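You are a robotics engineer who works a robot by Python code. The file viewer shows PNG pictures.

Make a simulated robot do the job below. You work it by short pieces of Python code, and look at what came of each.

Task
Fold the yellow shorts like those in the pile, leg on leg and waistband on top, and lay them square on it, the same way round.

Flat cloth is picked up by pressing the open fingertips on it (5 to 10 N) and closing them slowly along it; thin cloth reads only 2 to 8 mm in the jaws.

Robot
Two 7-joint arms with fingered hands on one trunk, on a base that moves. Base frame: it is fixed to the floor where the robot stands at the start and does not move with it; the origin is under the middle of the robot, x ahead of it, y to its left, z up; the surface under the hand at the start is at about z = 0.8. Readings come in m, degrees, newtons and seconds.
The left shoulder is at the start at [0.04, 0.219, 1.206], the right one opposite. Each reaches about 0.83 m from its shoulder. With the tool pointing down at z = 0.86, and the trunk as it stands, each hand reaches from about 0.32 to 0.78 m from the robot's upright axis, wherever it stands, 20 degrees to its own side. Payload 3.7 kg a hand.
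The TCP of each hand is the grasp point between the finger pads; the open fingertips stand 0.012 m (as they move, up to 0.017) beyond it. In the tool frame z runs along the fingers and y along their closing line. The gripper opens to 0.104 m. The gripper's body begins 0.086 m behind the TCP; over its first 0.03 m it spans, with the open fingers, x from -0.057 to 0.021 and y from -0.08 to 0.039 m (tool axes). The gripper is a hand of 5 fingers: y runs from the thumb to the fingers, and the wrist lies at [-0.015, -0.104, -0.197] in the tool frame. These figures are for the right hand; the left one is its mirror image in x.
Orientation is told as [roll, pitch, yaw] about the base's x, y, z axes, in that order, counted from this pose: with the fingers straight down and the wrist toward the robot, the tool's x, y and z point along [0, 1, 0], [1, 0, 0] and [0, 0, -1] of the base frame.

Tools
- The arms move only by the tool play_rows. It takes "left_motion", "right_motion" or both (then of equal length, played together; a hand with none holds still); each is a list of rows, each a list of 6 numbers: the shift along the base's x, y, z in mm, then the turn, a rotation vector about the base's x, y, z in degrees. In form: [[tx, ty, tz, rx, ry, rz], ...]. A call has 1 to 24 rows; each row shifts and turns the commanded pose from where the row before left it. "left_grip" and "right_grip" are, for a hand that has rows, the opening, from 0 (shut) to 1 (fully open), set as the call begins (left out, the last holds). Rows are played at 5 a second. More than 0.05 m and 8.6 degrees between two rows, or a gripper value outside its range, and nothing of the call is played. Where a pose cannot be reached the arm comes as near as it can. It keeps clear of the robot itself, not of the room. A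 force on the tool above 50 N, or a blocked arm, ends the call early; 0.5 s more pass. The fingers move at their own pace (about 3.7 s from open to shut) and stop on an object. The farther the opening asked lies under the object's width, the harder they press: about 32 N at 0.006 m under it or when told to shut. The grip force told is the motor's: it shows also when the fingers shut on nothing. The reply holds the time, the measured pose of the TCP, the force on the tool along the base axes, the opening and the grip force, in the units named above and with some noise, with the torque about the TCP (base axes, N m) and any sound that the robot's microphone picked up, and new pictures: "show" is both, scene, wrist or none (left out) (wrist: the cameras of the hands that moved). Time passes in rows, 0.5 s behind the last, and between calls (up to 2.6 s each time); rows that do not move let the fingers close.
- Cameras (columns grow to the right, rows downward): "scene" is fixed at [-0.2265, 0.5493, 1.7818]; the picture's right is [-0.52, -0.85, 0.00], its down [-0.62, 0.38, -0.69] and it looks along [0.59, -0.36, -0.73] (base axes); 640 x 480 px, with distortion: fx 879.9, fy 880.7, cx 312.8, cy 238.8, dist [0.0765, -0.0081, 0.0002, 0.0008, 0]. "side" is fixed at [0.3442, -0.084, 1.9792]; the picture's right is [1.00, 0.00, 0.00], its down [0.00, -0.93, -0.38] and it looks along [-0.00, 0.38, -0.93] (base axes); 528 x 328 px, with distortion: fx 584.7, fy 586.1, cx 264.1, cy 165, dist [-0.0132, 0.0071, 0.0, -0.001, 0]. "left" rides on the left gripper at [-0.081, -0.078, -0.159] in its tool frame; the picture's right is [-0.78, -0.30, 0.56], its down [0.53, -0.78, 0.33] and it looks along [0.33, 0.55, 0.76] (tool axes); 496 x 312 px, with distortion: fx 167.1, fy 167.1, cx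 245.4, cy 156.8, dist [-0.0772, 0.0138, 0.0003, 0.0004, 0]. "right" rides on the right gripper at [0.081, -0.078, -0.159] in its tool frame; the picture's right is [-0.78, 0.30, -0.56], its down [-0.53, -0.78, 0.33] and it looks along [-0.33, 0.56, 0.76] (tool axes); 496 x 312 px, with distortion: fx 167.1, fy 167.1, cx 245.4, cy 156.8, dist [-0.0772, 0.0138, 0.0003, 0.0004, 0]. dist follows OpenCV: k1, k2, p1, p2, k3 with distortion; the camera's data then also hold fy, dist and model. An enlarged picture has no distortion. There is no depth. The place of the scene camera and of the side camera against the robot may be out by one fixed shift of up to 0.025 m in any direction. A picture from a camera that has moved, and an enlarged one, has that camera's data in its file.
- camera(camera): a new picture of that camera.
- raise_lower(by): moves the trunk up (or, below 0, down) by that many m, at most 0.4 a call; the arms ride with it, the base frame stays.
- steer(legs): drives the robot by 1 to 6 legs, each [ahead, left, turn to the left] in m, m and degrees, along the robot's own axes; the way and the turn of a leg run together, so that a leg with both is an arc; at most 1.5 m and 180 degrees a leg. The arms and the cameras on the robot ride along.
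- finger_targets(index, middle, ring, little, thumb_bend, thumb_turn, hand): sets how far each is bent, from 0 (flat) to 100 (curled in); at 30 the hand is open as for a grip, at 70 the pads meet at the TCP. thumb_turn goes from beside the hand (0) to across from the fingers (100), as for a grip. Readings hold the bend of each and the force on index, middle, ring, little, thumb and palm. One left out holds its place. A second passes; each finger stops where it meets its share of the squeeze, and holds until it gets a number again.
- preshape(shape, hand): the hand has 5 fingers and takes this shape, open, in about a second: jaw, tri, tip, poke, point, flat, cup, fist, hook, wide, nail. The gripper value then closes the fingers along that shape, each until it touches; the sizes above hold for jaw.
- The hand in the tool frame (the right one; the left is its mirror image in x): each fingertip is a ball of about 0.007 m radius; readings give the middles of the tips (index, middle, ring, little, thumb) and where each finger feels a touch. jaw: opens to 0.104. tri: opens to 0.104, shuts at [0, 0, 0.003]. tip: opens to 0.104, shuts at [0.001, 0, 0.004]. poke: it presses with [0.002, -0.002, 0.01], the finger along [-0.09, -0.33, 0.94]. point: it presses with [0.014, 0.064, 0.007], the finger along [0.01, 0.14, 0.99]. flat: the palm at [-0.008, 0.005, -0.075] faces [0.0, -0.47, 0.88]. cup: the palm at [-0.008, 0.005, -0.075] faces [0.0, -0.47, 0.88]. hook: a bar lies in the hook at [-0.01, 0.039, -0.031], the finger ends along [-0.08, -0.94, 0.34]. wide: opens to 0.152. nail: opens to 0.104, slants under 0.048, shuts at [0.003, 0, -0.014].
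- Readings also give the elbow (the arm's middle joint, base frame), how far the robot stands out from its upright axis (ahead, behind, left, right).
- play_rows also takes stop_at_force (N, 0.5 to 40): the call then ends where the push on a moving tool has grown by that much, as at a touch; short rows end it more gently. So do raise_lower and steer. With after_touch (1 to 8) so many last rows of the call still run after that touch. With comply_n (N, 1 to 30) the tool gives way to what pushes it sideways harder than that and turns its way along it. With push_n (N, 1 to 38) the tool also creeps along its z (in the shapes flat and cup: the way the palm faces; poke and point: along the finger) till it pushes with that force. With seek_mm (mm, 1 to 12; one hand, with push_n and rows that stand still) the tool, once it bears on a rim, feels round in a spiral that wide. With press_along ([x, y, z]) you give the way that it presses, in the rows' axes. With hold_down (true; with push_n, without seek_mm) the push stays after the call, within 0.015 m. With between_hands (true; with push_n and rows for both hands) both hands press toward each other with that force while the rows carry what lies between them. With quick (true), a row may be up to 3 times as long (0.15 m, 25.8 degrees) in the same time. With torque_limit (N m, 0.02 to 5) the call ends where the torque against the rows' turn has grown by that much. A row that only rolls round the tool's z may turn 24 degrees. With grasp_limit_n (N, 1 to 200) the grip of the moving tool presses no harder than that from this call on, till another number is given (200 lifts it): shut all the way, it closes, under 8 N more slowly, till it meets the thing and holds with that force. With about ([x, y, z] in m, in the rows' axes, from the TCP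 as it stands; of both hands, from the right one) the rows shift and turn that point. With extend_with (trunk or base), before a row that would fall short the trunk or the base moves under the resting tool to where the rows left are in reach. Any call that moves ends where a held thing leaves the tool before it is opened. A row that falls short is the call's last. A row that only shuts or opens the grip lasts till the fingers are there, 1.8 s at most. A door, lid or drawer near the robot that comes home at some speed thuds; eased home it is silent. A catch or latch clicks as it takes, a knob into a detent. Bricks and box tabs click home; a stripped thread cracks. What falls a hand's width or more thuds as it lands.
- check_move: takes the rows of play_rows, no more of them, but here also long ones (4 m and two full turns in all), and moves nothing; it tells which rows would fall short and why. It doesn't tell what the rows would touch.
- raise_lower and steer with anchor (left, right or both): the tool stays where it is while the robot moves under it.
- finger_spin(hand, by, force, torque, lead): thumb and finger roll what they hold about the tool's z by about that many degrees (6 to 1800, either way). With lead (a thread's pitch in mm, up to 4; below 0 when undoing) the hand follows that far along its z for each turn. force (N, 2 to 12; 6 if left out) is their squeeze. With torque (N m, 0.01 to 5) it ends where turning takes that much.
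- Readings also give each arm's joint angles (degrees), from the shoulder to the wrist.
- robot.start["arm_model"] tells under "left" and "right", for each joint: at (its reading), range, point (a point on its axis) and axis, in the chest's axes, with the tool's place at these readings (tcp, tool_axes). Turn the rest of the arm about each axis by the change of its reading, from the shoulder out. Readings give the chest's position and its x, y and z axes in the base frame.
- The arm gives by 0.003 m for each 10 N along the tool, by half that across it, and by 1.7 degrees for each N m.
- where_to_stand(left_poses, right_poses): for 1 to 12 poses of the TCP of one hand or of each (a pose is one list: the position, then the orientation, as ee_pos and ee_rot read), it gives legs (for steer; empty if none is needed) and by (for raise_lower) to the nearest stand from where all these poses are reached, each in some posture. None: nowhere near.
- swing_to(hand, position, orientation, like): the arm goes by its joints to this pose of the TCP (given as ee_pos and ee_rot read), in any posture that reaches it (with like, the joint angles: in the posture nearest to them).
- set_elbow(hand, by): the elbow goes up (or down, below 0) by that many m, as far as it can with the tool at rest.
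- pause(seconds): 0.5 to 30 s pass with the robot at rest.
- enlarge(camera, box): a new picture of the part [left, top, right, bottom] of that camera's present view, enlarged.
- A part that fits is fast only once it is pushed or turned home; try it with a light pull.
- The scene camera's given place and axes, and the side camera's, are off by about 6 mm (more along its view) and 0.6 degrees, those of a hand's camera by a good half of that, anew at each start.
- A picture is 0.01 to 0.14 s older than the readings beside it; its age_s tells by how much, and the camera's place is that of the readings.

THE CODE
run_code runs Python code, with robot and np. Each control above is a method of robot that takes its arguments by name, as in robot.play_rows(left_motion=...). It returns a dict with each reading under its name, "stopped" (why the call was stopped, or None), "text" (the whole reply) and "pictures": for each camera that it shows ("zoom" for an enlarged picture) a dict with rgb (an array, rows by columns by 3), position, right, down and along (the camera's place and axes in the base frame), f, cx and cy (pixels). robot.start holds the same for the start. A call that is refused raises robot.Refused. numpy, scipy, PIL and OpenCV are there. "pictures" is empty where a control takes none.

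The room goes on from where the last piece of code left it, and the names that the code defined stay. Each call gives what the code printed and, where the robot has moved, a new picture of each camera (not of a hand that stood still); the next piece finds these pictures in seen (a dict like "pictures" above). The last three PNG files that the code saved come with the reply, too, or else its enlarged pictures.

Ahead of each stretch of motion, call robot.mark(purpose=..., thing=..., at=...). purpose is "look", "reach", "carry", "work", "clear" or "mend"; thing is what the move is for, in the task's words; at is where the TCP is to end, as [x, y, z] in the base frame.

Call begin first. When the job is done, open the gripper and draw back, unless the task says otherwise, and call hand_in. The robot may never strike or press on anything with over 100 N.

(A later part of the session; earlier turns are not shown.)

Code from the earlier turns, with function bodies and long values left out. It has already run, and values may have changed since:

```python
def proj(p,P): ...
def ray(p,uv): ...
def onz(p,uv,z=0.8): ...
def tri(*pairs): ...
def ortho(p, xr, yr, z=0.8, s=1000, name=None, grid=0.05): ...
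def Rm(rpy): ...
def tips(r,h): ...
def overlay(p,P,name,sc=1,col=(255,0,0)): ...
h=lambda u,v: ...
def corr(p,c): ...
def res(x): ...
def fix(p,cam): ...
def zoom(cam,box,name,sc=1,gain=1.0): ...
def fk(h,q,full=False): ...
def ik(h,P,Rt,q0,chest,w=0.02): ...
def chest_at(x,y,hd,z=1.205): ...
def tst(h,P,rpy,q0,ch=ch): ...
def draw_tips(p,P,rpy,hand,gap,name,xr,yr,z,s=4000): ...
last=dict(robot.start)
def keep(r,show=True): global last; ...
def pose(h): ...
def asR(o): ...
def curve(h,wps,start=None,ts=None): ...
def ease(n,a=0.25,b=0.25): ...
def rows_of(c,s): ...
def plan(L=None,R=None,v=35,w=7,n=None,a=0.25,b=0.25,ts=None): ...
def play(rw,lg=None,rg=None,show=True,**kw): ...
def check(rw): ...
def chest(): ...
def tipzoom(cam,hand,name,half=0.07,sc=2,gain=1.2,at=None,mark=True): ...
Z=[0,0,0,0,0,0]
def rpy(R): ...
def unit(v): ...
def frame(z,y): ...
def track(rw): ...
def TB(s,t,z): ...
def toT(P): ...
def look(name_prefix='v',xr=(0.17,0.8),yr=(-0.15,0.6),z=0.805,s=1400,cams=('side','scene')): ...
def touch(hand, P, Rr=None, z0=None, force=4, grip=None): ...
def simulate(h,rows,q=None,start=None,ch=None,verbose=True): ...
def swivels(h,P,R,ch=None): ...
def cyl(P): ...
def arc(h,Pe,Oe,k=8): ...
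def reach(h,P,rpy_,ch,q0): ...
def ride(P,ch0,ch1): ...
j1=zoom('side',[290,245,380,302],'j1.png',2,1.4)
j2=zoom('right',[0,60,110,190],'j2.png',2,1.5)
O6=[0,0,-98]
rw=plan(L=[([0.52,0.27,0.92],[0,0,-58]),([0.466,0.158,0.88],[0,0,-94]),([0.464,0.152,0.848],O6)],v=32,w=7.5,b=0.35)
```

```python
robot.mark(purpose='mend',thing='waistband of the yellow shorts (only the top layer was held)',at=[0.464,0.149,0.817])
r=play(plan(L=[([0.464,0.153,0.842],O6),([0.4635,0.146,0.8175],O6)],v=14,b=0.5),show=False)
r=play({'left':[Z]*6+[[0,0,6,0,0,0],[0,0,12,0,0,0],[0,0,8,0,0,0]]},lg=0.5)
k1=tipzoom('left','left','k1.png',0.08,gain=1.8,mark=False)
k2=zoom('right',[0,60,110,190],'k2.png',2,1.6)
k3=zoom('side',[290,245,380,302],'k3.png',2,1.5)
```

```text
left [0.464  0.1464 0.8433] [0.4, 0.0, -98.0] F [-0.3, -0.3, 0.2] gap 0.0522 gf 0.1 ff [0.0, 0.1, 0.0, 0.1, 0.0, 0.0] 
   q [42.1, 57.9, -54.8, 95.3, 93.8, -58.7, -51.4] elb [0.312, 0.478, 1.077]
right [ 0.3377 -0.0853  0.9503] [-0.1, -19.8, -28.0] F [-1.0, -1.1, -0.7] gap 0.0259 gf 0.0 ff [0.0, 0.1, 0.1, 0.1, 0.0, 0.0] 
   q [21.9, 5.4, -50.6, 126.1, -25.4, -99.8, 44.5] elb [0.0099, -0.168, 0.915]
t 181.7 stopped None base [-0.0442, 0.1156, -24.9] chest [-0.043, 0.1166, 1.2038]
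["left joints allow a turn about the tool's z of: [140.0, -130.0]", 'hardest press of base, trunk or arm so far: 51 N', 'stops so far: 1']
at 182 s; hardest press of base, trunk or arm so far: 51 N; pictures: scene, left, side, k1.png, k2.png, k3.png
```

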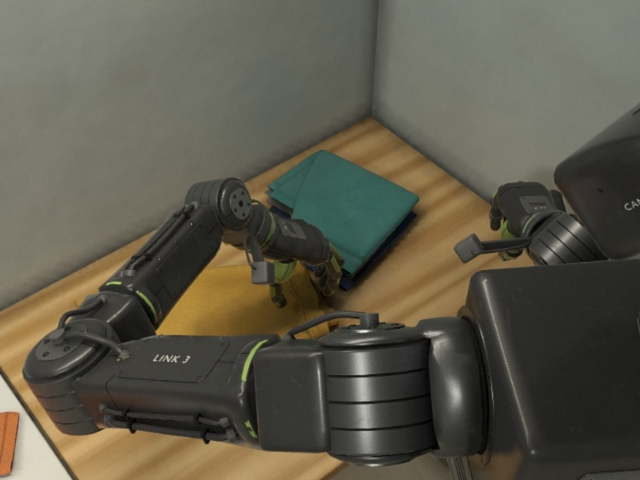

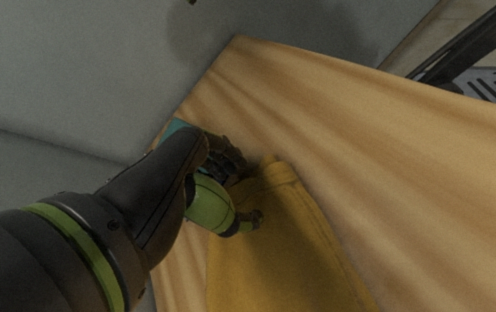

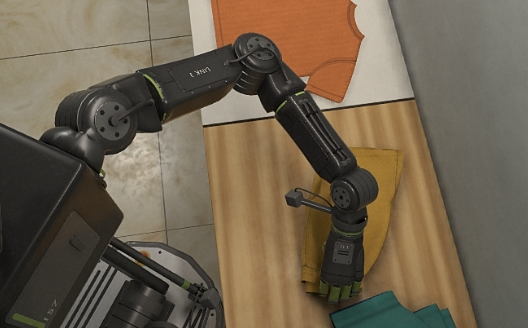

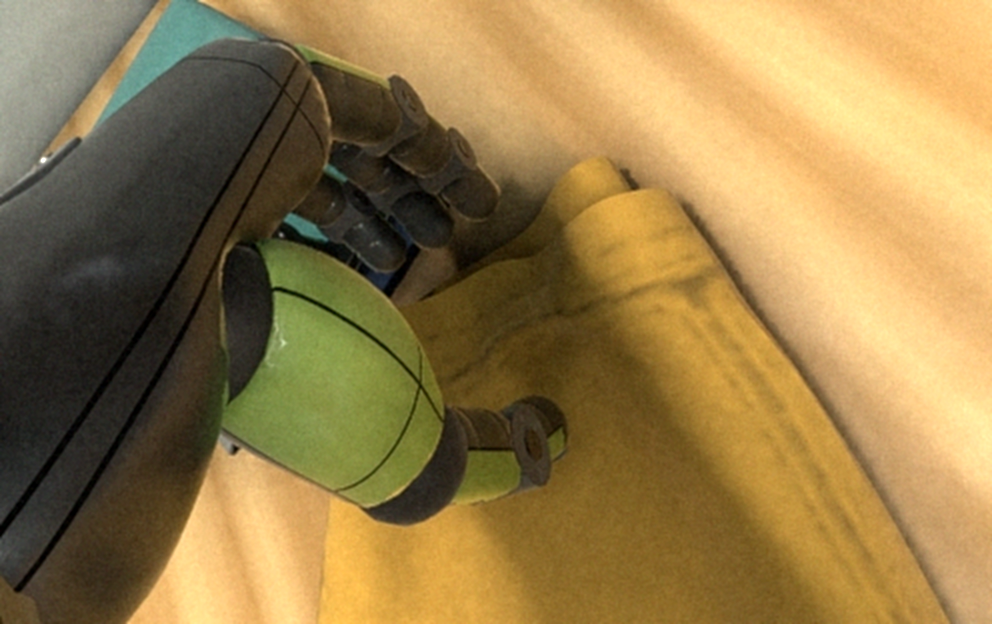

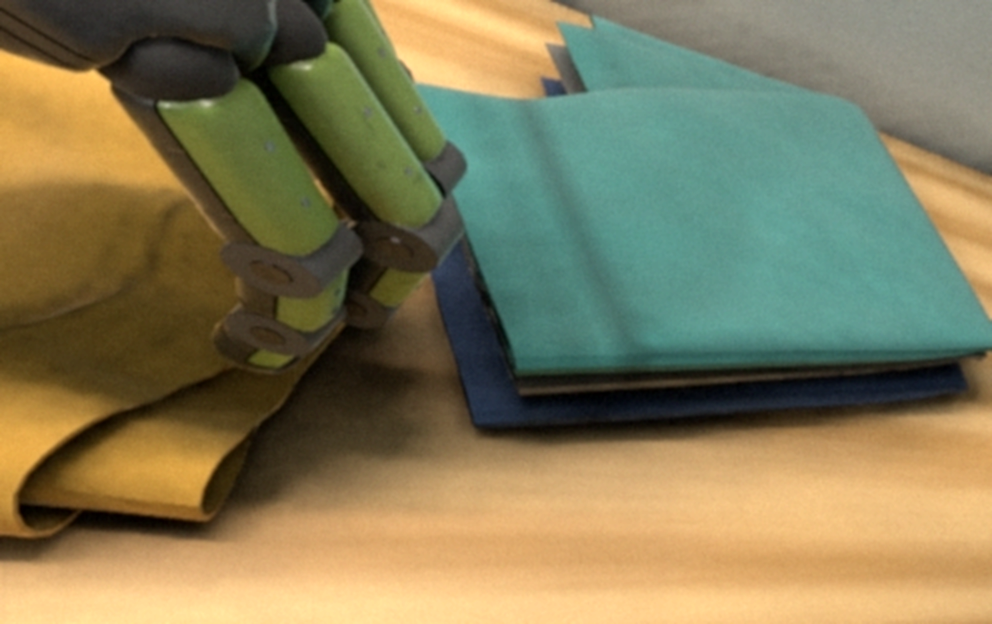

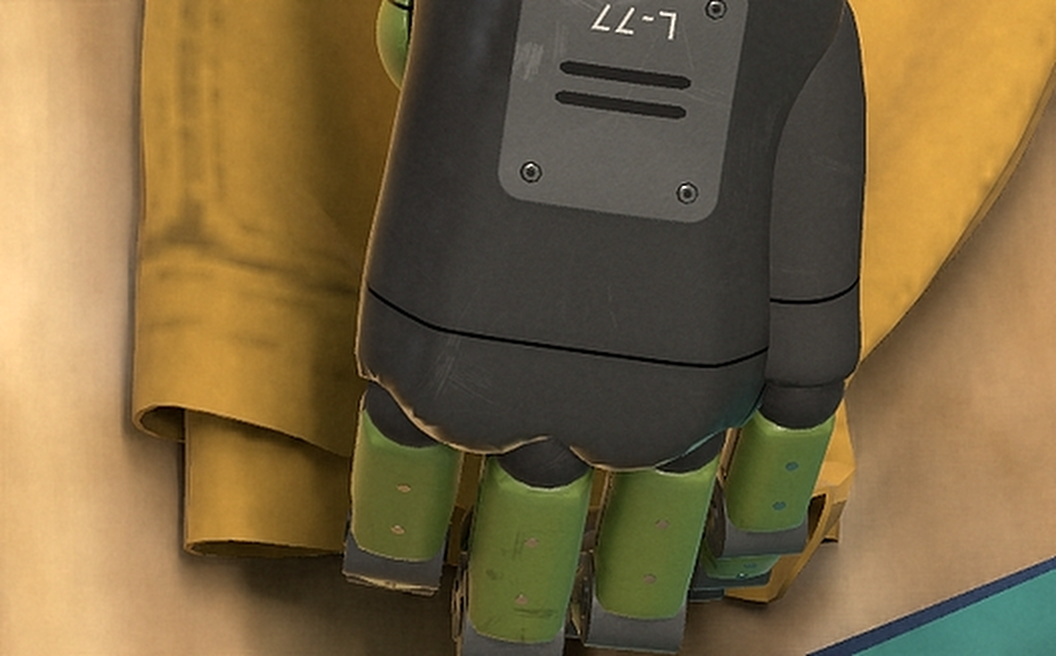

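```python
print('B nose',tri((k3,(186,547)),(k2,(205,517))), onz(k3,[(186,547),(340,556),(760,600),(135,420),(345,455)],0.812).round(3))
print(onz(k2,[(250,440),(300,380)],0.806).round(3), onz(k1,[(530,235),(470,268)],0.812).round(3))
print(tips(last,'left').round(3))
k1b=tipzoom('left','left','k1.png',0.08,gain=1.8,mark=True)
```

```text
B nose (array([0.4198, 0.1115, 0.8139]), [0.0032, 0.0032]) [[0.42  0.115 0.812]
 [0.446 0.114 0.812]
 [0.518 0.106 0.812]
 [0.411 0.137 0.812]
 [0.448 0.131 0.812]]
[[0.45  0.11  0.806]
 [0.474 0.107 0.806]] [[0.456 0.117 0.812]
 [0.48  0.112 0.812]]
[[0.454 0.114 0.84 ]
 [0.47  0.112 0.84 ]
 [0.485 0.11  0.844]
 [0.502 0.105 0.856]
 [0.469 0.18  0.84 ]]
at 182 s; hardest press of base, trunk or arm so far: 51 N; pictures: k1.png
```

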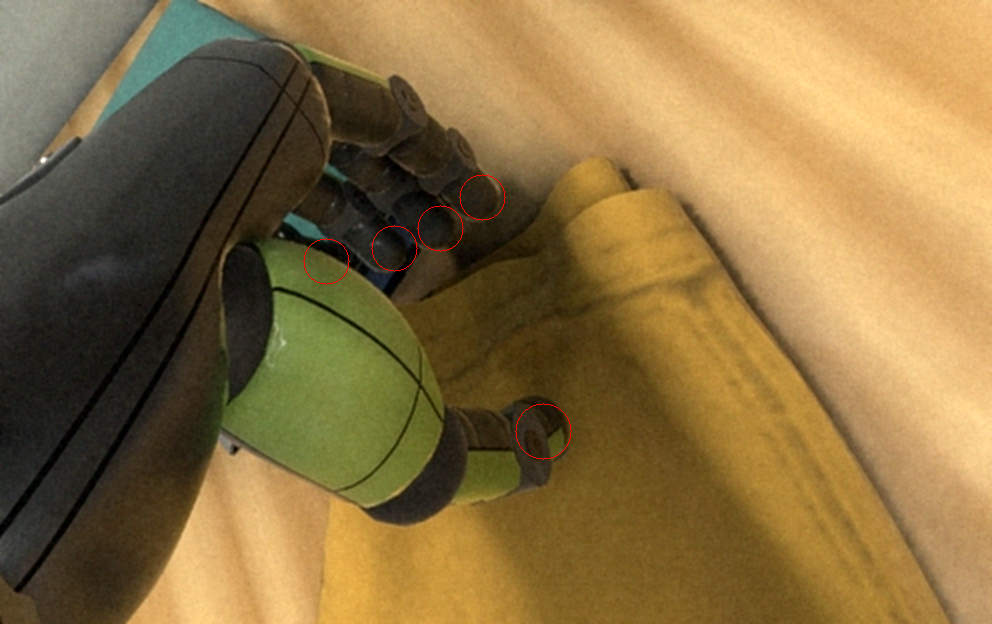

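```python
O7=[0,2.2,-98]
robot.mark(purpose='reach',thing='waistband of the yellow shorts (all layers)',at=[0.456,0.1335,0.813])
r=play(plan(L=[([0.457,0.135,0.84],O7),([0.456,0.1335,0.829],O7)],v=9,b=0.3),show=False)
r=play({'left':[[0,0,-4,0,0,0]]*6},stop_at_force=5)
print(tips(last,'left').round(4))
k1=tipzoom('left','left','k1.png',0.06,gain=1.8,mark=False)
k2=zoom('right',[0,90,90,190],'k2.png',2,1.7)
```

```text
left [0.456  0.1328 0.813 ] [0.1, 2.1, -97.9] F [-0.6, 0.1, 3.6] gap 0.0529 gf 0.1 ff [0.0, 0.0, 0.1, 0.1, 0.0, 0.0] 
   q [42.4, 54.6, -58.9, 93.6, 89.5, -56.5, -49.0] elb [0.316, 0.4629, 1.065]
right [ 0.3375 -0.0853  0.9504] [-0.1, -19.8, -28.0] F [-1.0, -1.1, -0.8] gap 0.0259 gf 0.1 ff [0.0, 0.0, 0.0, 0.0, 0.0, 0.1] 
   q [22.0, 5.3, -50.6, 126.1, -25.4, -99.9, 44.4] elb [0.0108, -0.1678, 0.9141]
t 184.6 stopped stopped in row 6 (left hand): the force on the tool changed by as much as was asked; the commanded pose now lies on the row's line, as far along as the tool got base [-0.0442, 0.1156, -24.9] chest [-0.0436, 0.1164, 1.2033]
["left joints allow a turn about the tool's z of: [140.0, -130.0]", 'hardest press of base, trunk or arm so far: 51 N', 'stops so far: 1', "stopped in row 6 (left hand): the force on the tool changed by as much as was asked; the commanded pose now lies on the row's line, as far along as the tool got"]
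[[0.4458 0.1002 0.8082]
 [0.4624 0.0986 0.8083]
 [0.4771 0.096  0.8122]
 [0.4938 0.0912 0.8238]
 [0.4611 0.1664 0.8111]]
at 185 s; hardest press of base, trunk or arm so far: 51 N; pictures: scene, left, side, k1.png, k2.png
```

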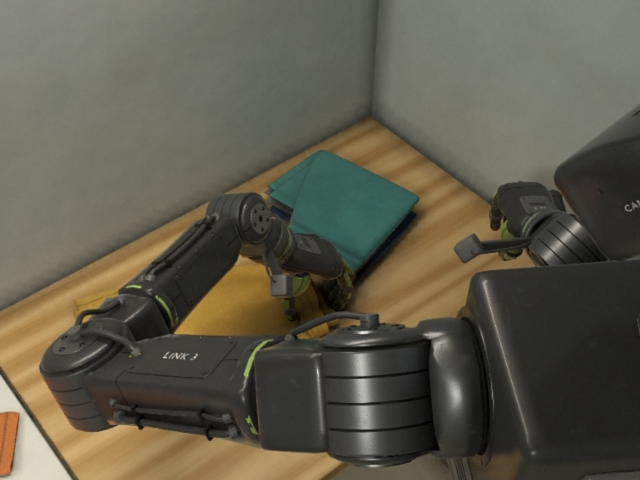

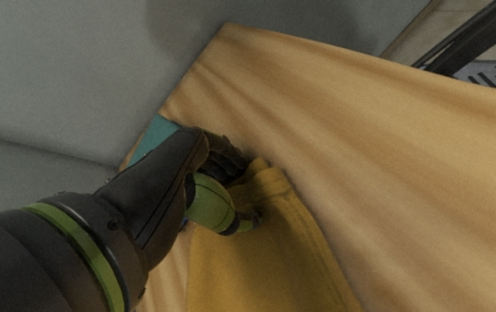

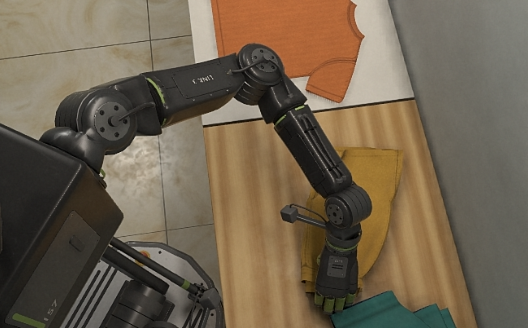

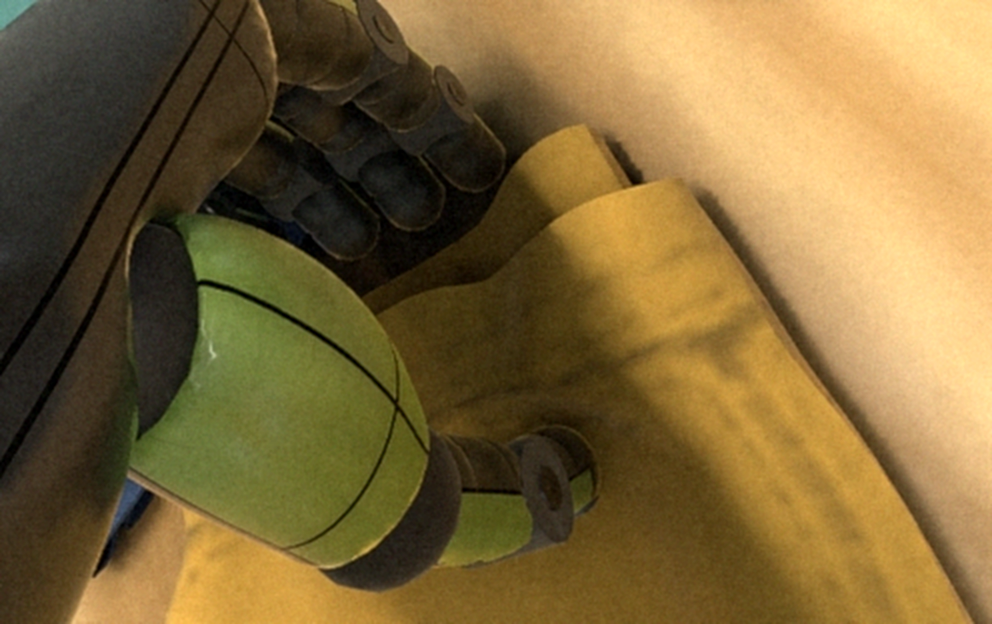

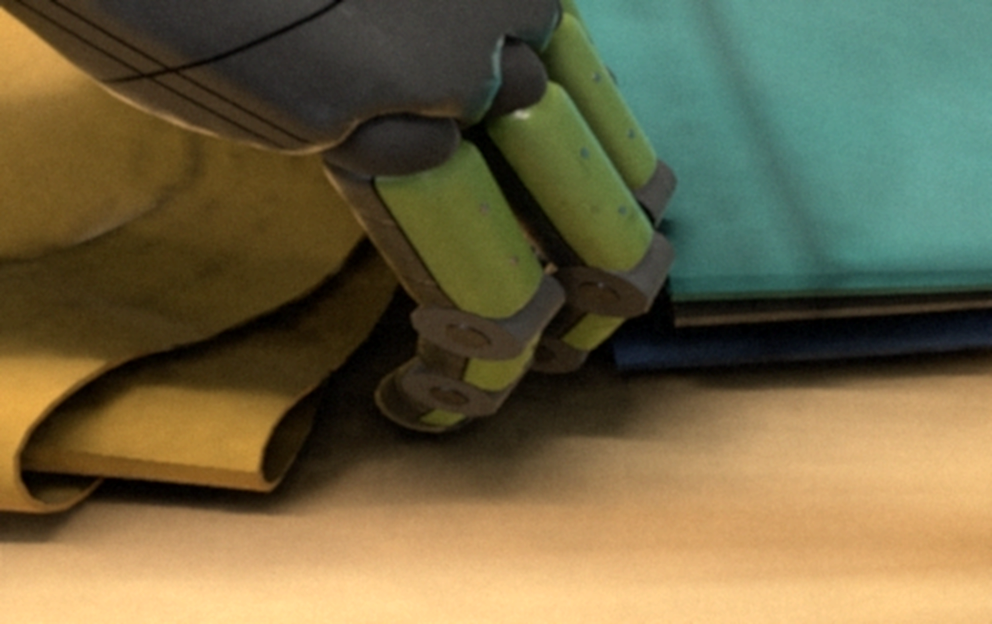

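```python
d=-Rm(O7)[:,1]; d[2]=0; d=unit(d)*2.5
r=play({'left':[[d[0],d[1],0,0,0,0]]*9+[Z]*4},lg=0.0,push_n=6)
print(last['left_fingertips'])
k1=tipzoom('left','left','k1.png',0.06,gain=1.8,mark=False)
k2=zoom('right',[0,90,90,190],'k2.png',2,1.7)
k3=zoom('side',[290,245,380,302],'k3.png',2,1.5)
```

```text
left [0.4598 0.1558 0.8139] [0.0, 2.1, -97.8] F [1.1, 1.1, 7.1] gap 0.0 gf 32.3 ff [0.0, 0.1, 0.0, 0.1, 0.0, 0.0] 
   q [41.0, 57.5, -57.5, 93.6, 92.3, -56.6, -52.3] elb [0.31, 0.4769, 1.071]
right [ 0.3375 -0.0851  0.9504] [-0.1, -19.8, -28.0] F [-1.1, -1.4, -0.2] gap 0.0259 gf 0.1 ff [0.0, 0.1, 0.1, 0.0, 0.0, 0.1] 
   q [22.0, 5.3, -50.6, 126.1, -25.3, -99.9, 44.4] elb [0.0108, -0.1678, 0.9141]
t 187.7 stopped None base [-0.0441, 0.1156, -24.9] chest [-0.0437, 0.1167, 1.2033]
["left joints allow a turn about the tool's z of: [140.0, -140.0]", 'hardest press of base, trunk or arm so far: 51 N', 'stops so far: 1']
[[-0.007, 0.003, 0.0038], [0.0101, 0.002, 0.0034], [0.0273, -0.0002, 0.0001], [0.0411, 0.0016, -0.0129], [-0.0009, -0.0115, 0.0027]]
at 188 s; hardest press of base, trunk or arm so far: 51 N; pictures: scene, left, side, k1.png, k2.png, k3.png
```

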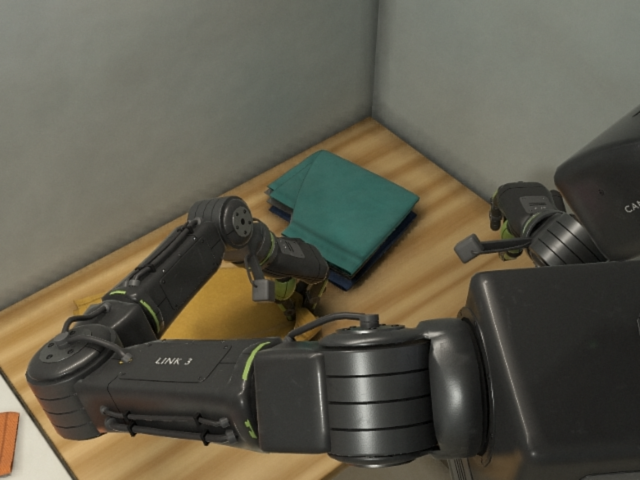

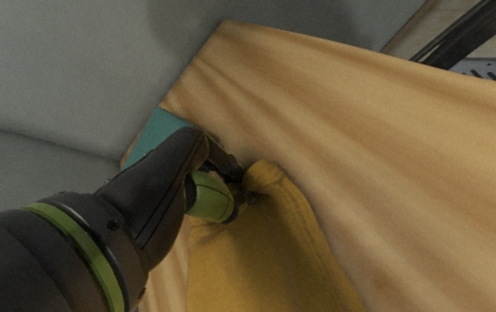

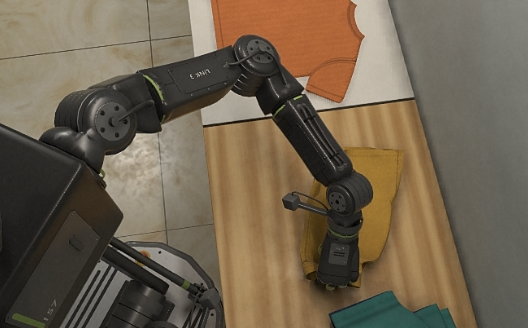

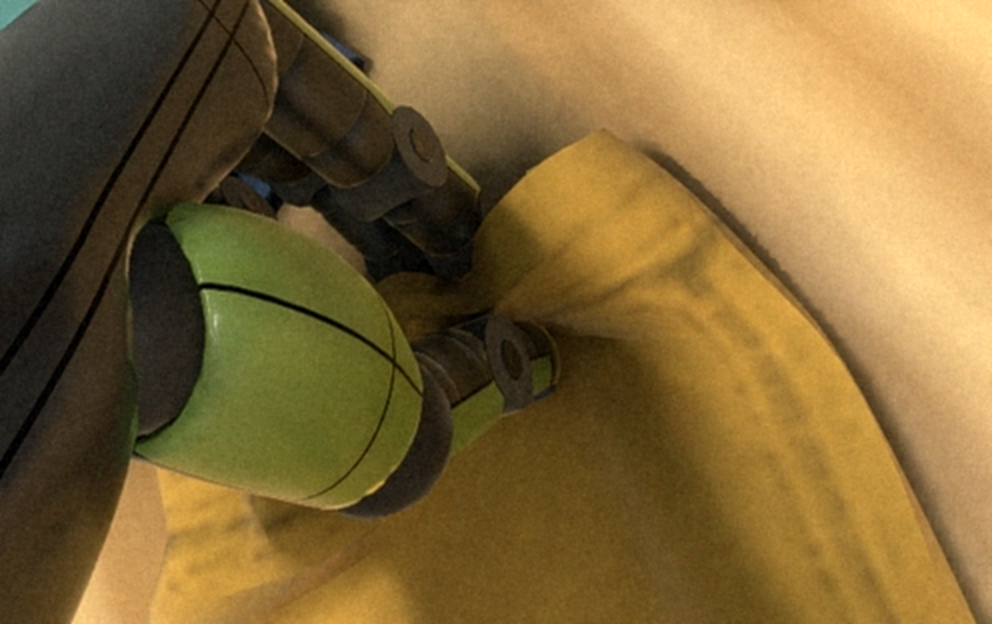

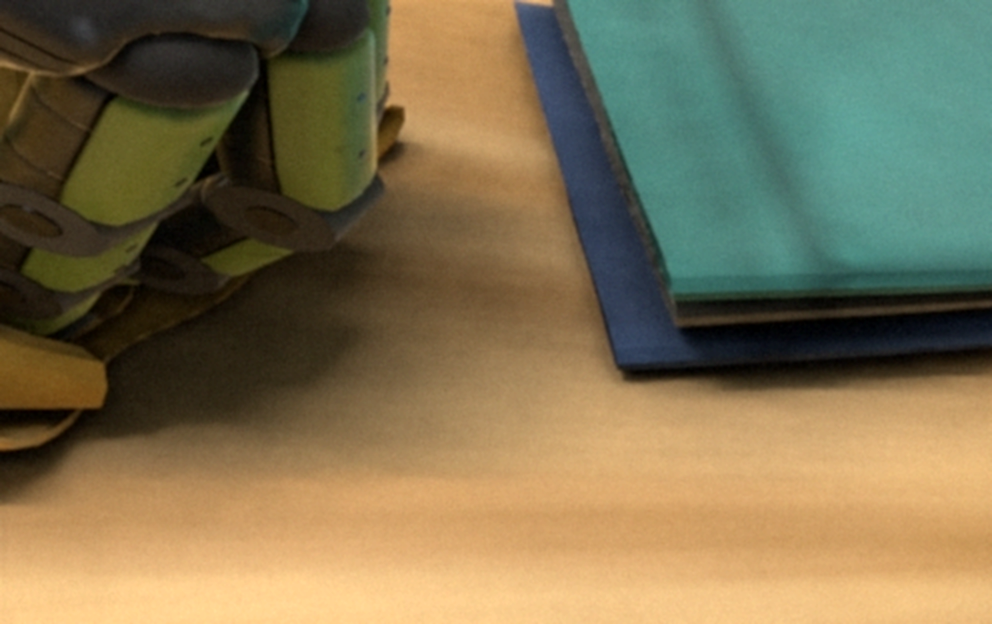

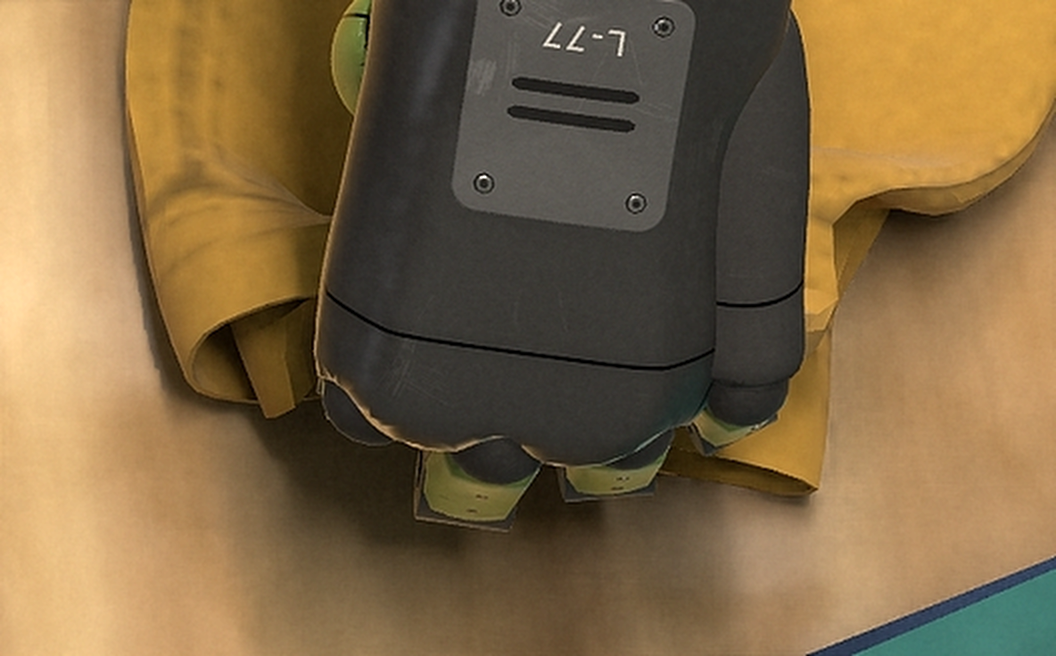

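```python
robot.mark(purpose='work',thing='yellow shorts (fold the waistband on top)',at=[0.50,0.48,0.835])
r=play(plan(L=[([0.460,0.158,0.838],O7),([0.462,0.168,0.868],[0,0,-98])],v=14,b=0.3))
k2=zoom('right',[0,60,90,190],'k2.png',2,1.8)
k3=zoom('side',[290,235,380,302],'k3.png',2,1.7)
k1=tipzoom('left','left','k1.png',0.09,gain=1.8,mark=False)
```

```text
left [0.4609 0.1683 0.8651] [0.0, 0.0, -97.8] F [-0.5, 0.1, -0.1] gap 0.0 gf 32.4 ff [0.0, 0.0, 0.0, 0.0, 0.0, 0.0] 
   q [42.5, 62.7, -53.8, 98.5, 97.4, -59.9, -51.7] elb [0.305, 0.497, 1.0941]
right [ 0.3376 -0.0852  0.9503] [-0.1, -19.8, -28.0] F [-0.9, -1.2, -0.5] gap 0.0259 gf 0.0 ff [0.1, 0.0, 0.0, 0.0, 0.1, 0.1] 
   q [22.0, 5.3, -50.6, 126.2, -25.3, -99.9, 44.4] elb [0.01, -0.1679, 0.914]
t 189.2 stopped None base [-0.0442, 0.1156, -24.9] chest [-0.043, 0.1167, 1.2032]
["left joints allow a turn about the tool's z of: [150.0, -130.0]", 'hardest press of base, trunk or arm so far: 51 N', 'stops so far: 1']
at 189 s; hardest press of base, trunk or arm so far: 51 N; pictures: scene, left, side, k2.png, k3.png, k1.png
```

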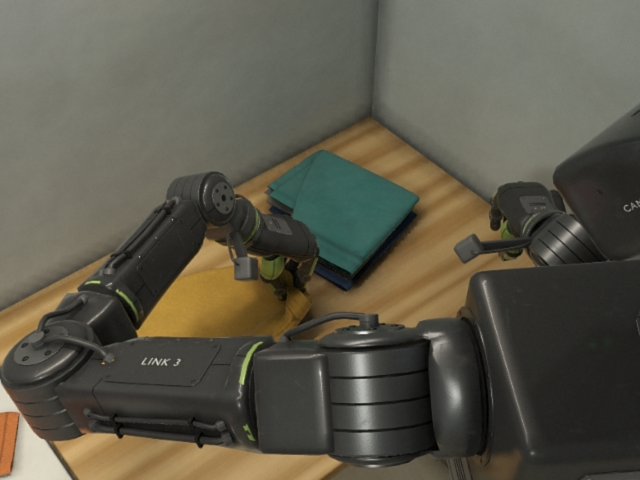

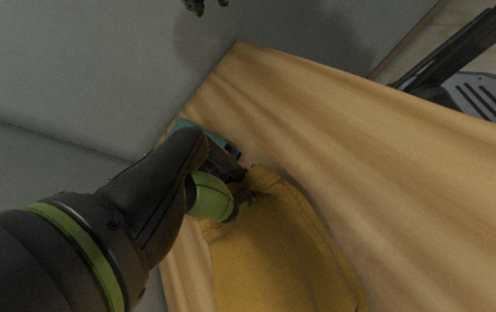

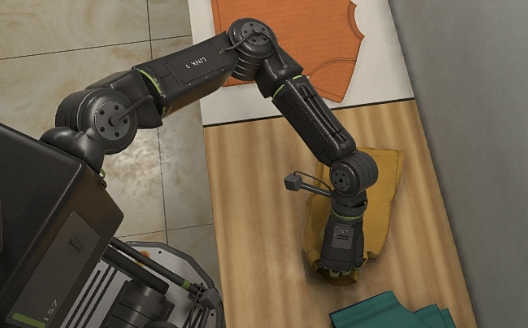

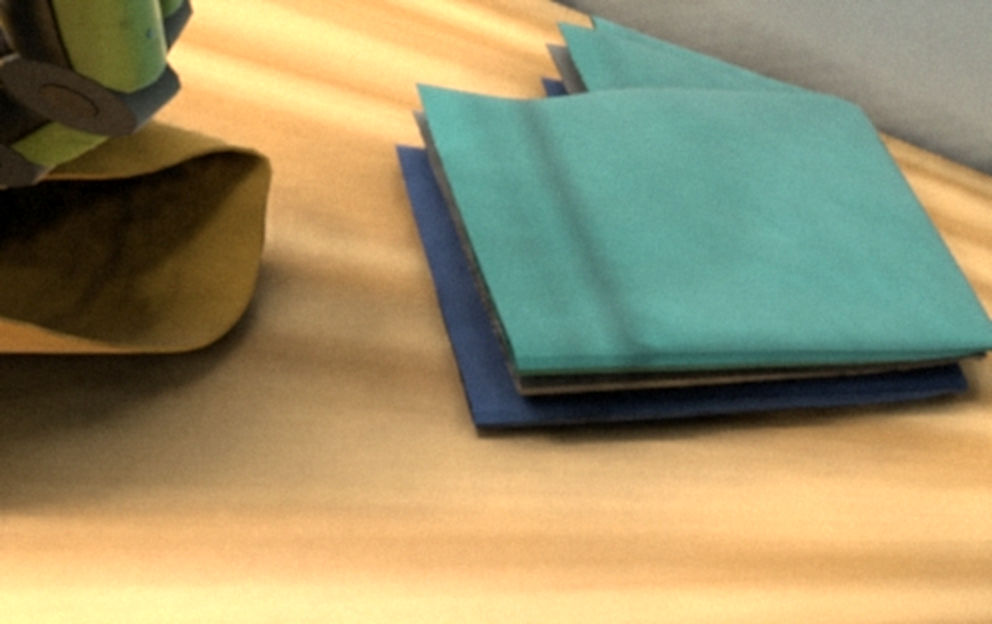

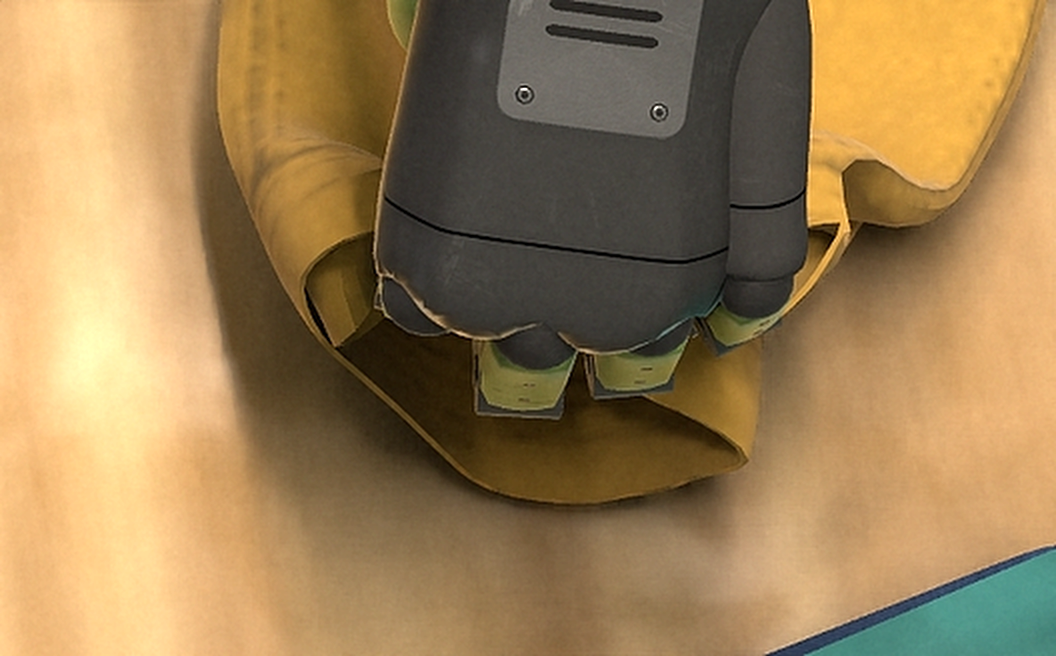

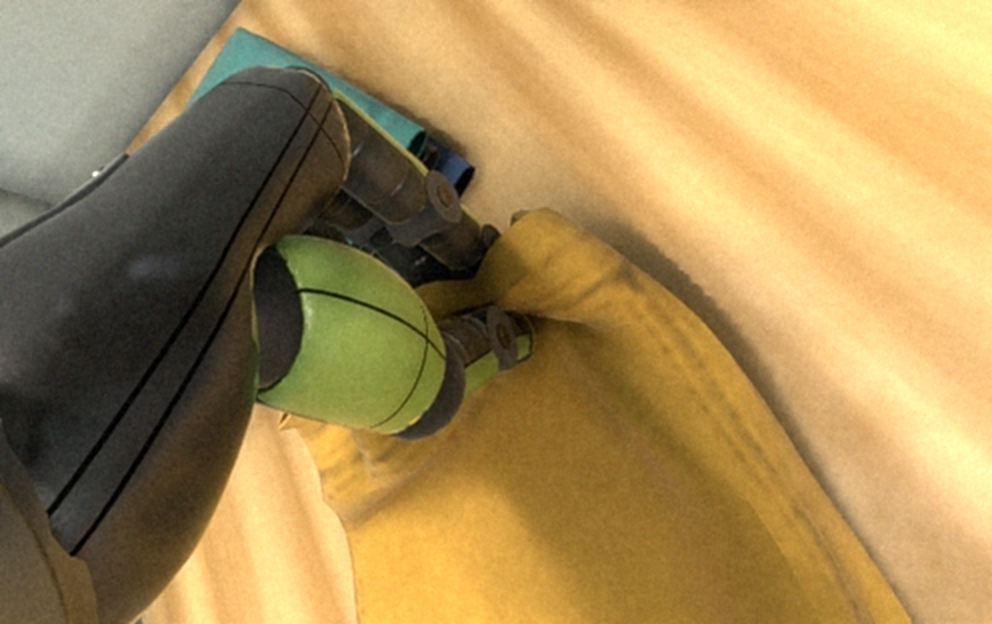

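```python
Lw=[([0.466,0.205,0.915],[0,0,-98]),([0.472,0.265,0.955],[0,-3,-97]),([0.478,0.33,0.96],[0,-8,-96]),([0.484,0.40,0.925],[0,-14,-95]),([0.488,0.448,0.875],[0,-19,-94]),([0.49,0.468,0.842],[0,-22,-94])]
rw=plan(L=Lw,n=22,a=0.2,b=0.4)
_=simulate('left',rw['left']); check(rw)
r=play(rw)
V=look(yr=(0.2,0.6),xr=(0.33,0.72),s=2200,z=0.815,cams=('side',))
k1=zoom('left',[170,30,400,280],'k1.png',3,1.6)
k3=zoom('side',[285,105,420,235],'k3.png',3,1.4)
```

```text
left elbow t min -0.002 z min 1.096 wrist t min -0.252 end elbow [0.272 0.535 1.11 ] q [  31.   71.  -54.   36.  151.  -94. -123.] maxerr 0.0
22 rows: every row is in reach
left fingertips at the last pose, as now bent (base frame): [[0.483, 0.463, 0.839], [0.5, 0.465, 0.838], [0.518, 0.466, 0.842], [0.532, 0.468, 0.854], [0.489, 0.478, 0.834]]
left [0.4901 0.4681 0.8414] [-0.1, -21.8, -94.3] F [-0.2, -0.5, 0.8] gap 0.0 gf 31.6 ff [0.0, 0.1, 0.0, 0.0, 0.0, 0.0] 
   q [28.0, 72.0, -49.9, 38.1, 149.3, -93.3, -122.2] elb [0.267, 0.539, 1.11]
right [ 0.3376 -0.0853  0.9503] [-0.1, -19.8, -28.0] F [-1.0, -1.3, -0.7] gap 0.0259 gf 0.1 ff [0.1, 0.1, 0.0, 0.1, 0.1, 0.0] 
   q [21.9, 5.5, -50.4, 126.2, -25.2, -99.8, 44.4] elb [0.01, -0.1679, 0.914]
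t 194.1 stopped None base [-0.0442, 0.1156, -24.9] chest [-0.0432, 0.118, 1.2029]
["left joints allow a turn about the tool's z of: [20.0, -20.0]", 'hardest press of base, trunk or arm so far: 51 N', 'stops so far: 1']
at 194 s; hardest press of base, trunk or arm so far: 51 N; pictures: scene, left, side, v_side.png, k1.png, k3.png
```

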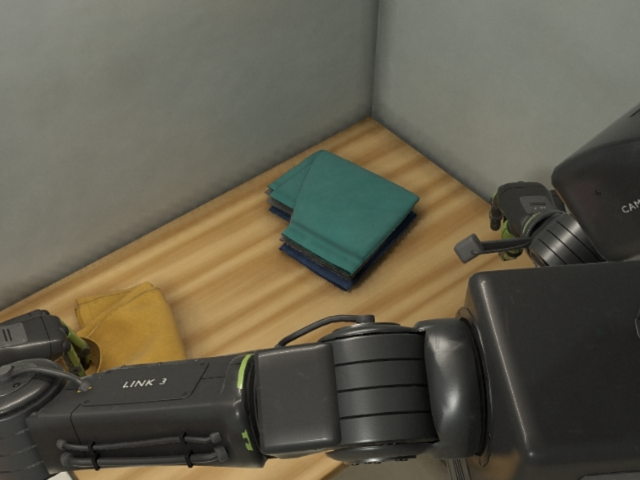

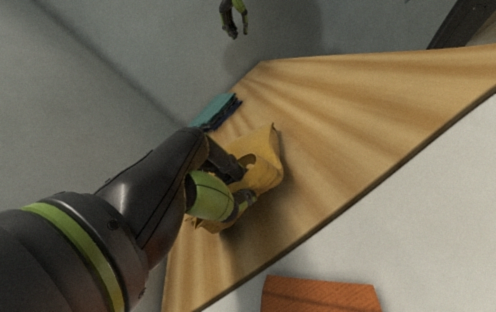

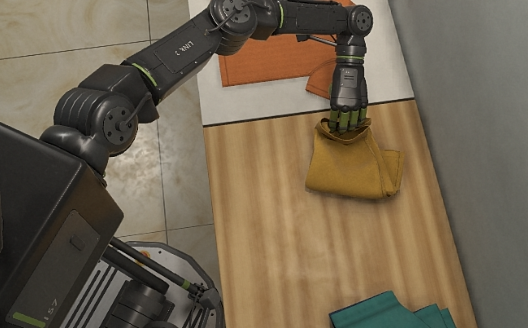

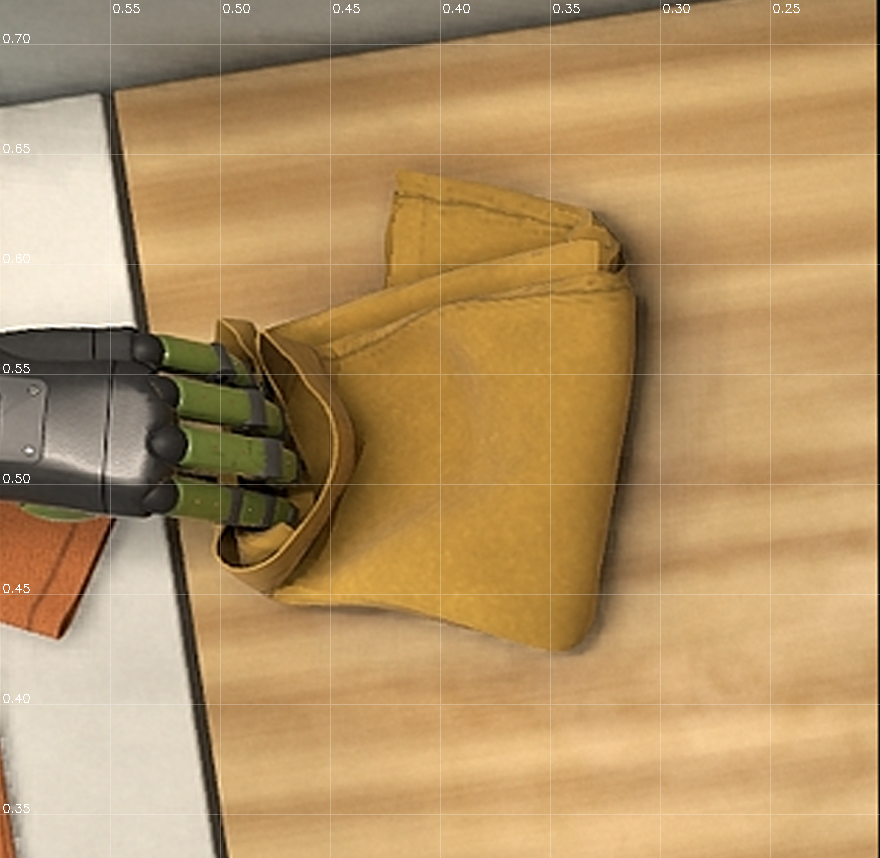

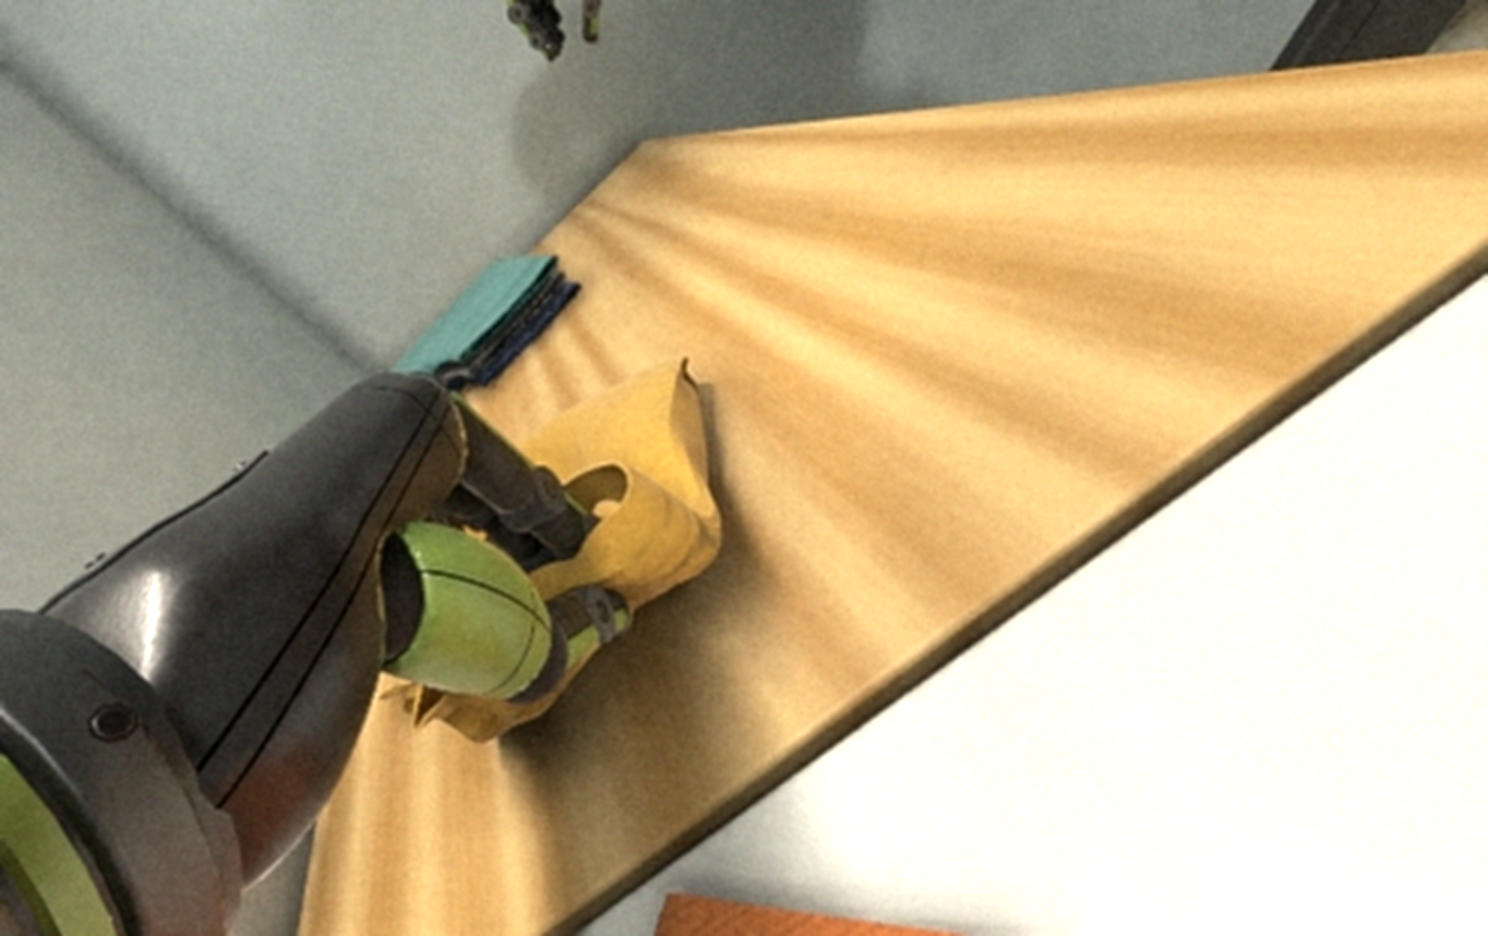

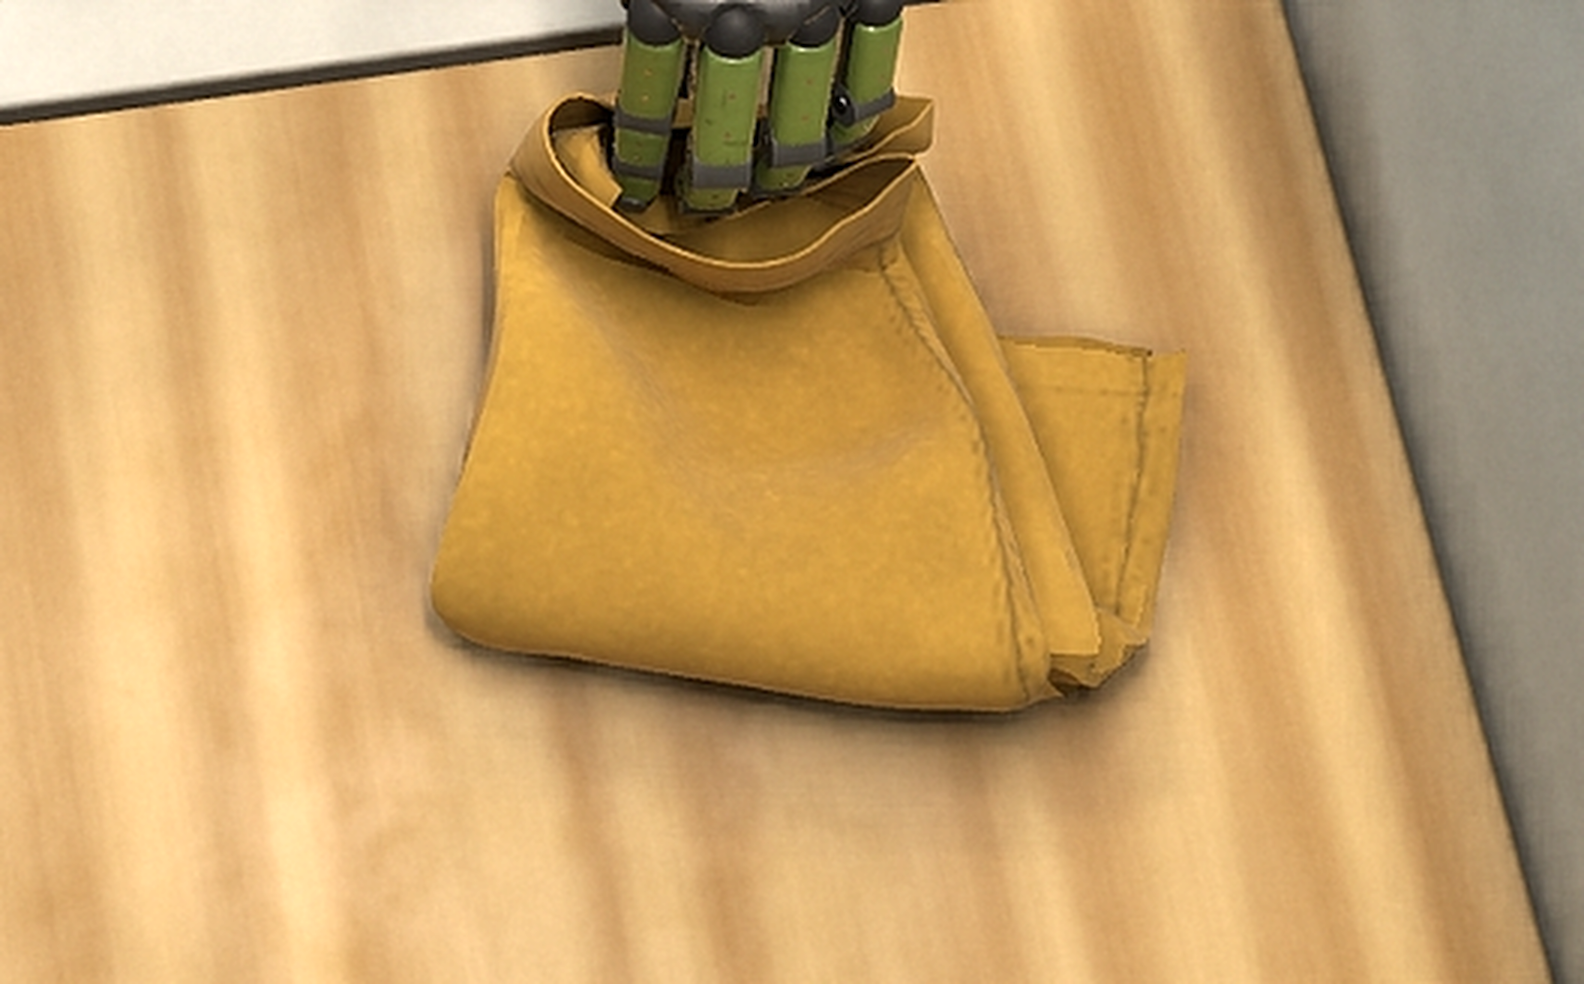

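```python
print(pose('left'), pose('right'))
look('v', (0.36,0.74),(0.24,0.56),0.81)
```

```text
(array([0.4901, 0.4681, 0.8414]), array([[ 0.99713502, -0.06961669, -0.02958506],
       [-0.07562495, -0.92587226, -0.37019106],
       [-0.00162051,  0.37136784, -0.92848441]])) (array([ 0.3376, -0.0853,  0.9503]), array([[ 0.46999285,  0.83074841,  0.29826799],
       [ 0.88266869, -0.44171676, -0.16056861],
       [-0.00164215,  0.33873792, -0.94087934]]))
at 194 s; hardest press of base, trunk or arm so far: 51 N; pictures: v_side.png, v_scene.png
```

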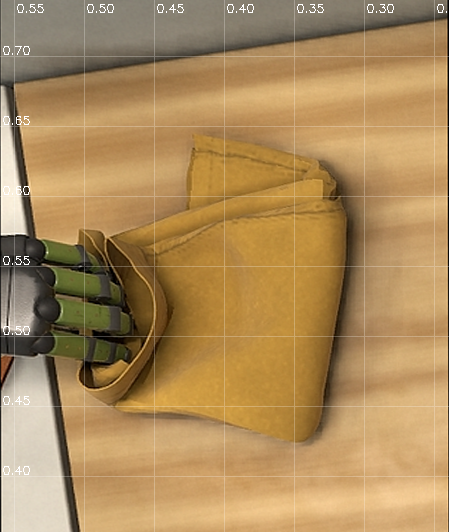

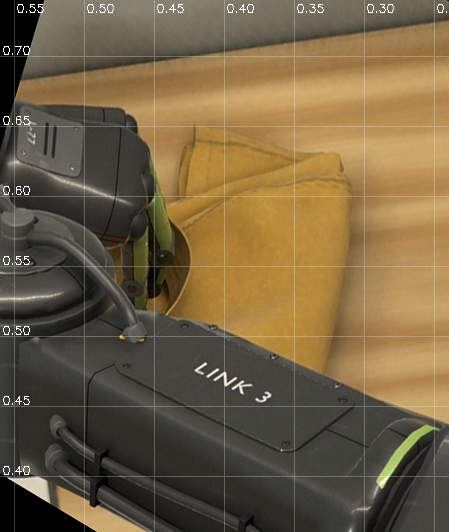

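```python
r=robot.camera(camera='left')
from PIL import Image
Image.fromarray(r['pictures']['left']['rgb']).resize((992,624),Image.LANCZOS).save('l.png')
print(last.get('left_fingertips'))
print(tips(last,'left'))
z=tipzoom('left','left','tz_l.png',0.09)
z=tipzoom('side','left','tz_s.png',0.11)
print(list(last.keys()))
```

```text
[[-0.0072, 0.0041, 0.0055], [0.0111, 0.0016, 0.005], [0.0273, -0.0002, 0.0001], [0.0411, 0.0016, -0.0129], [-0.0014, -0.0111, 0.0031]]
[[0.48247248 0.46281237 0.83782761]
 [0.50090889 0.46392821 0.83733378]
 [0.51733275 0.46618359 0.84118864]
 [0.53135251 0.46828588 0.85390503]
 [0.48938504 0.47733546 0.83440178]]
['stopped', 'text', 't', 'left_ee_pos', 'left_ee_rot', 'left_ft_force', 'left_ft_torque', 'left_finger_gap', 'left_finger_force', 'left_shape', 'left_bend', 'left_finger forces', 'left_fingertips', 'left_joint angles', 'left_elbow', 'right_ee_pos', 'right_ee_rot', 'right_ft_force', 'right_ft_torque', 'right_finger_gap', 'right_finger_force', 'right_shape', 'right_bend', 'right_finger forces', 'right_fingertips', 'right_joint angles', 'right_elbow', "left joints allow a turn about the tool's z of", 'trunk travel left (down, up)', 'robot x, y, heading', 'stands out', 'chest position', 'chest axes', 'hardest press of base, trunk or arm so far', 'stops so far', 'pictures']
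at 194 s; hardest press of base, trunk or arm so far: 51 N; pictures: l.png, tz_l.png, tz_s.png
```

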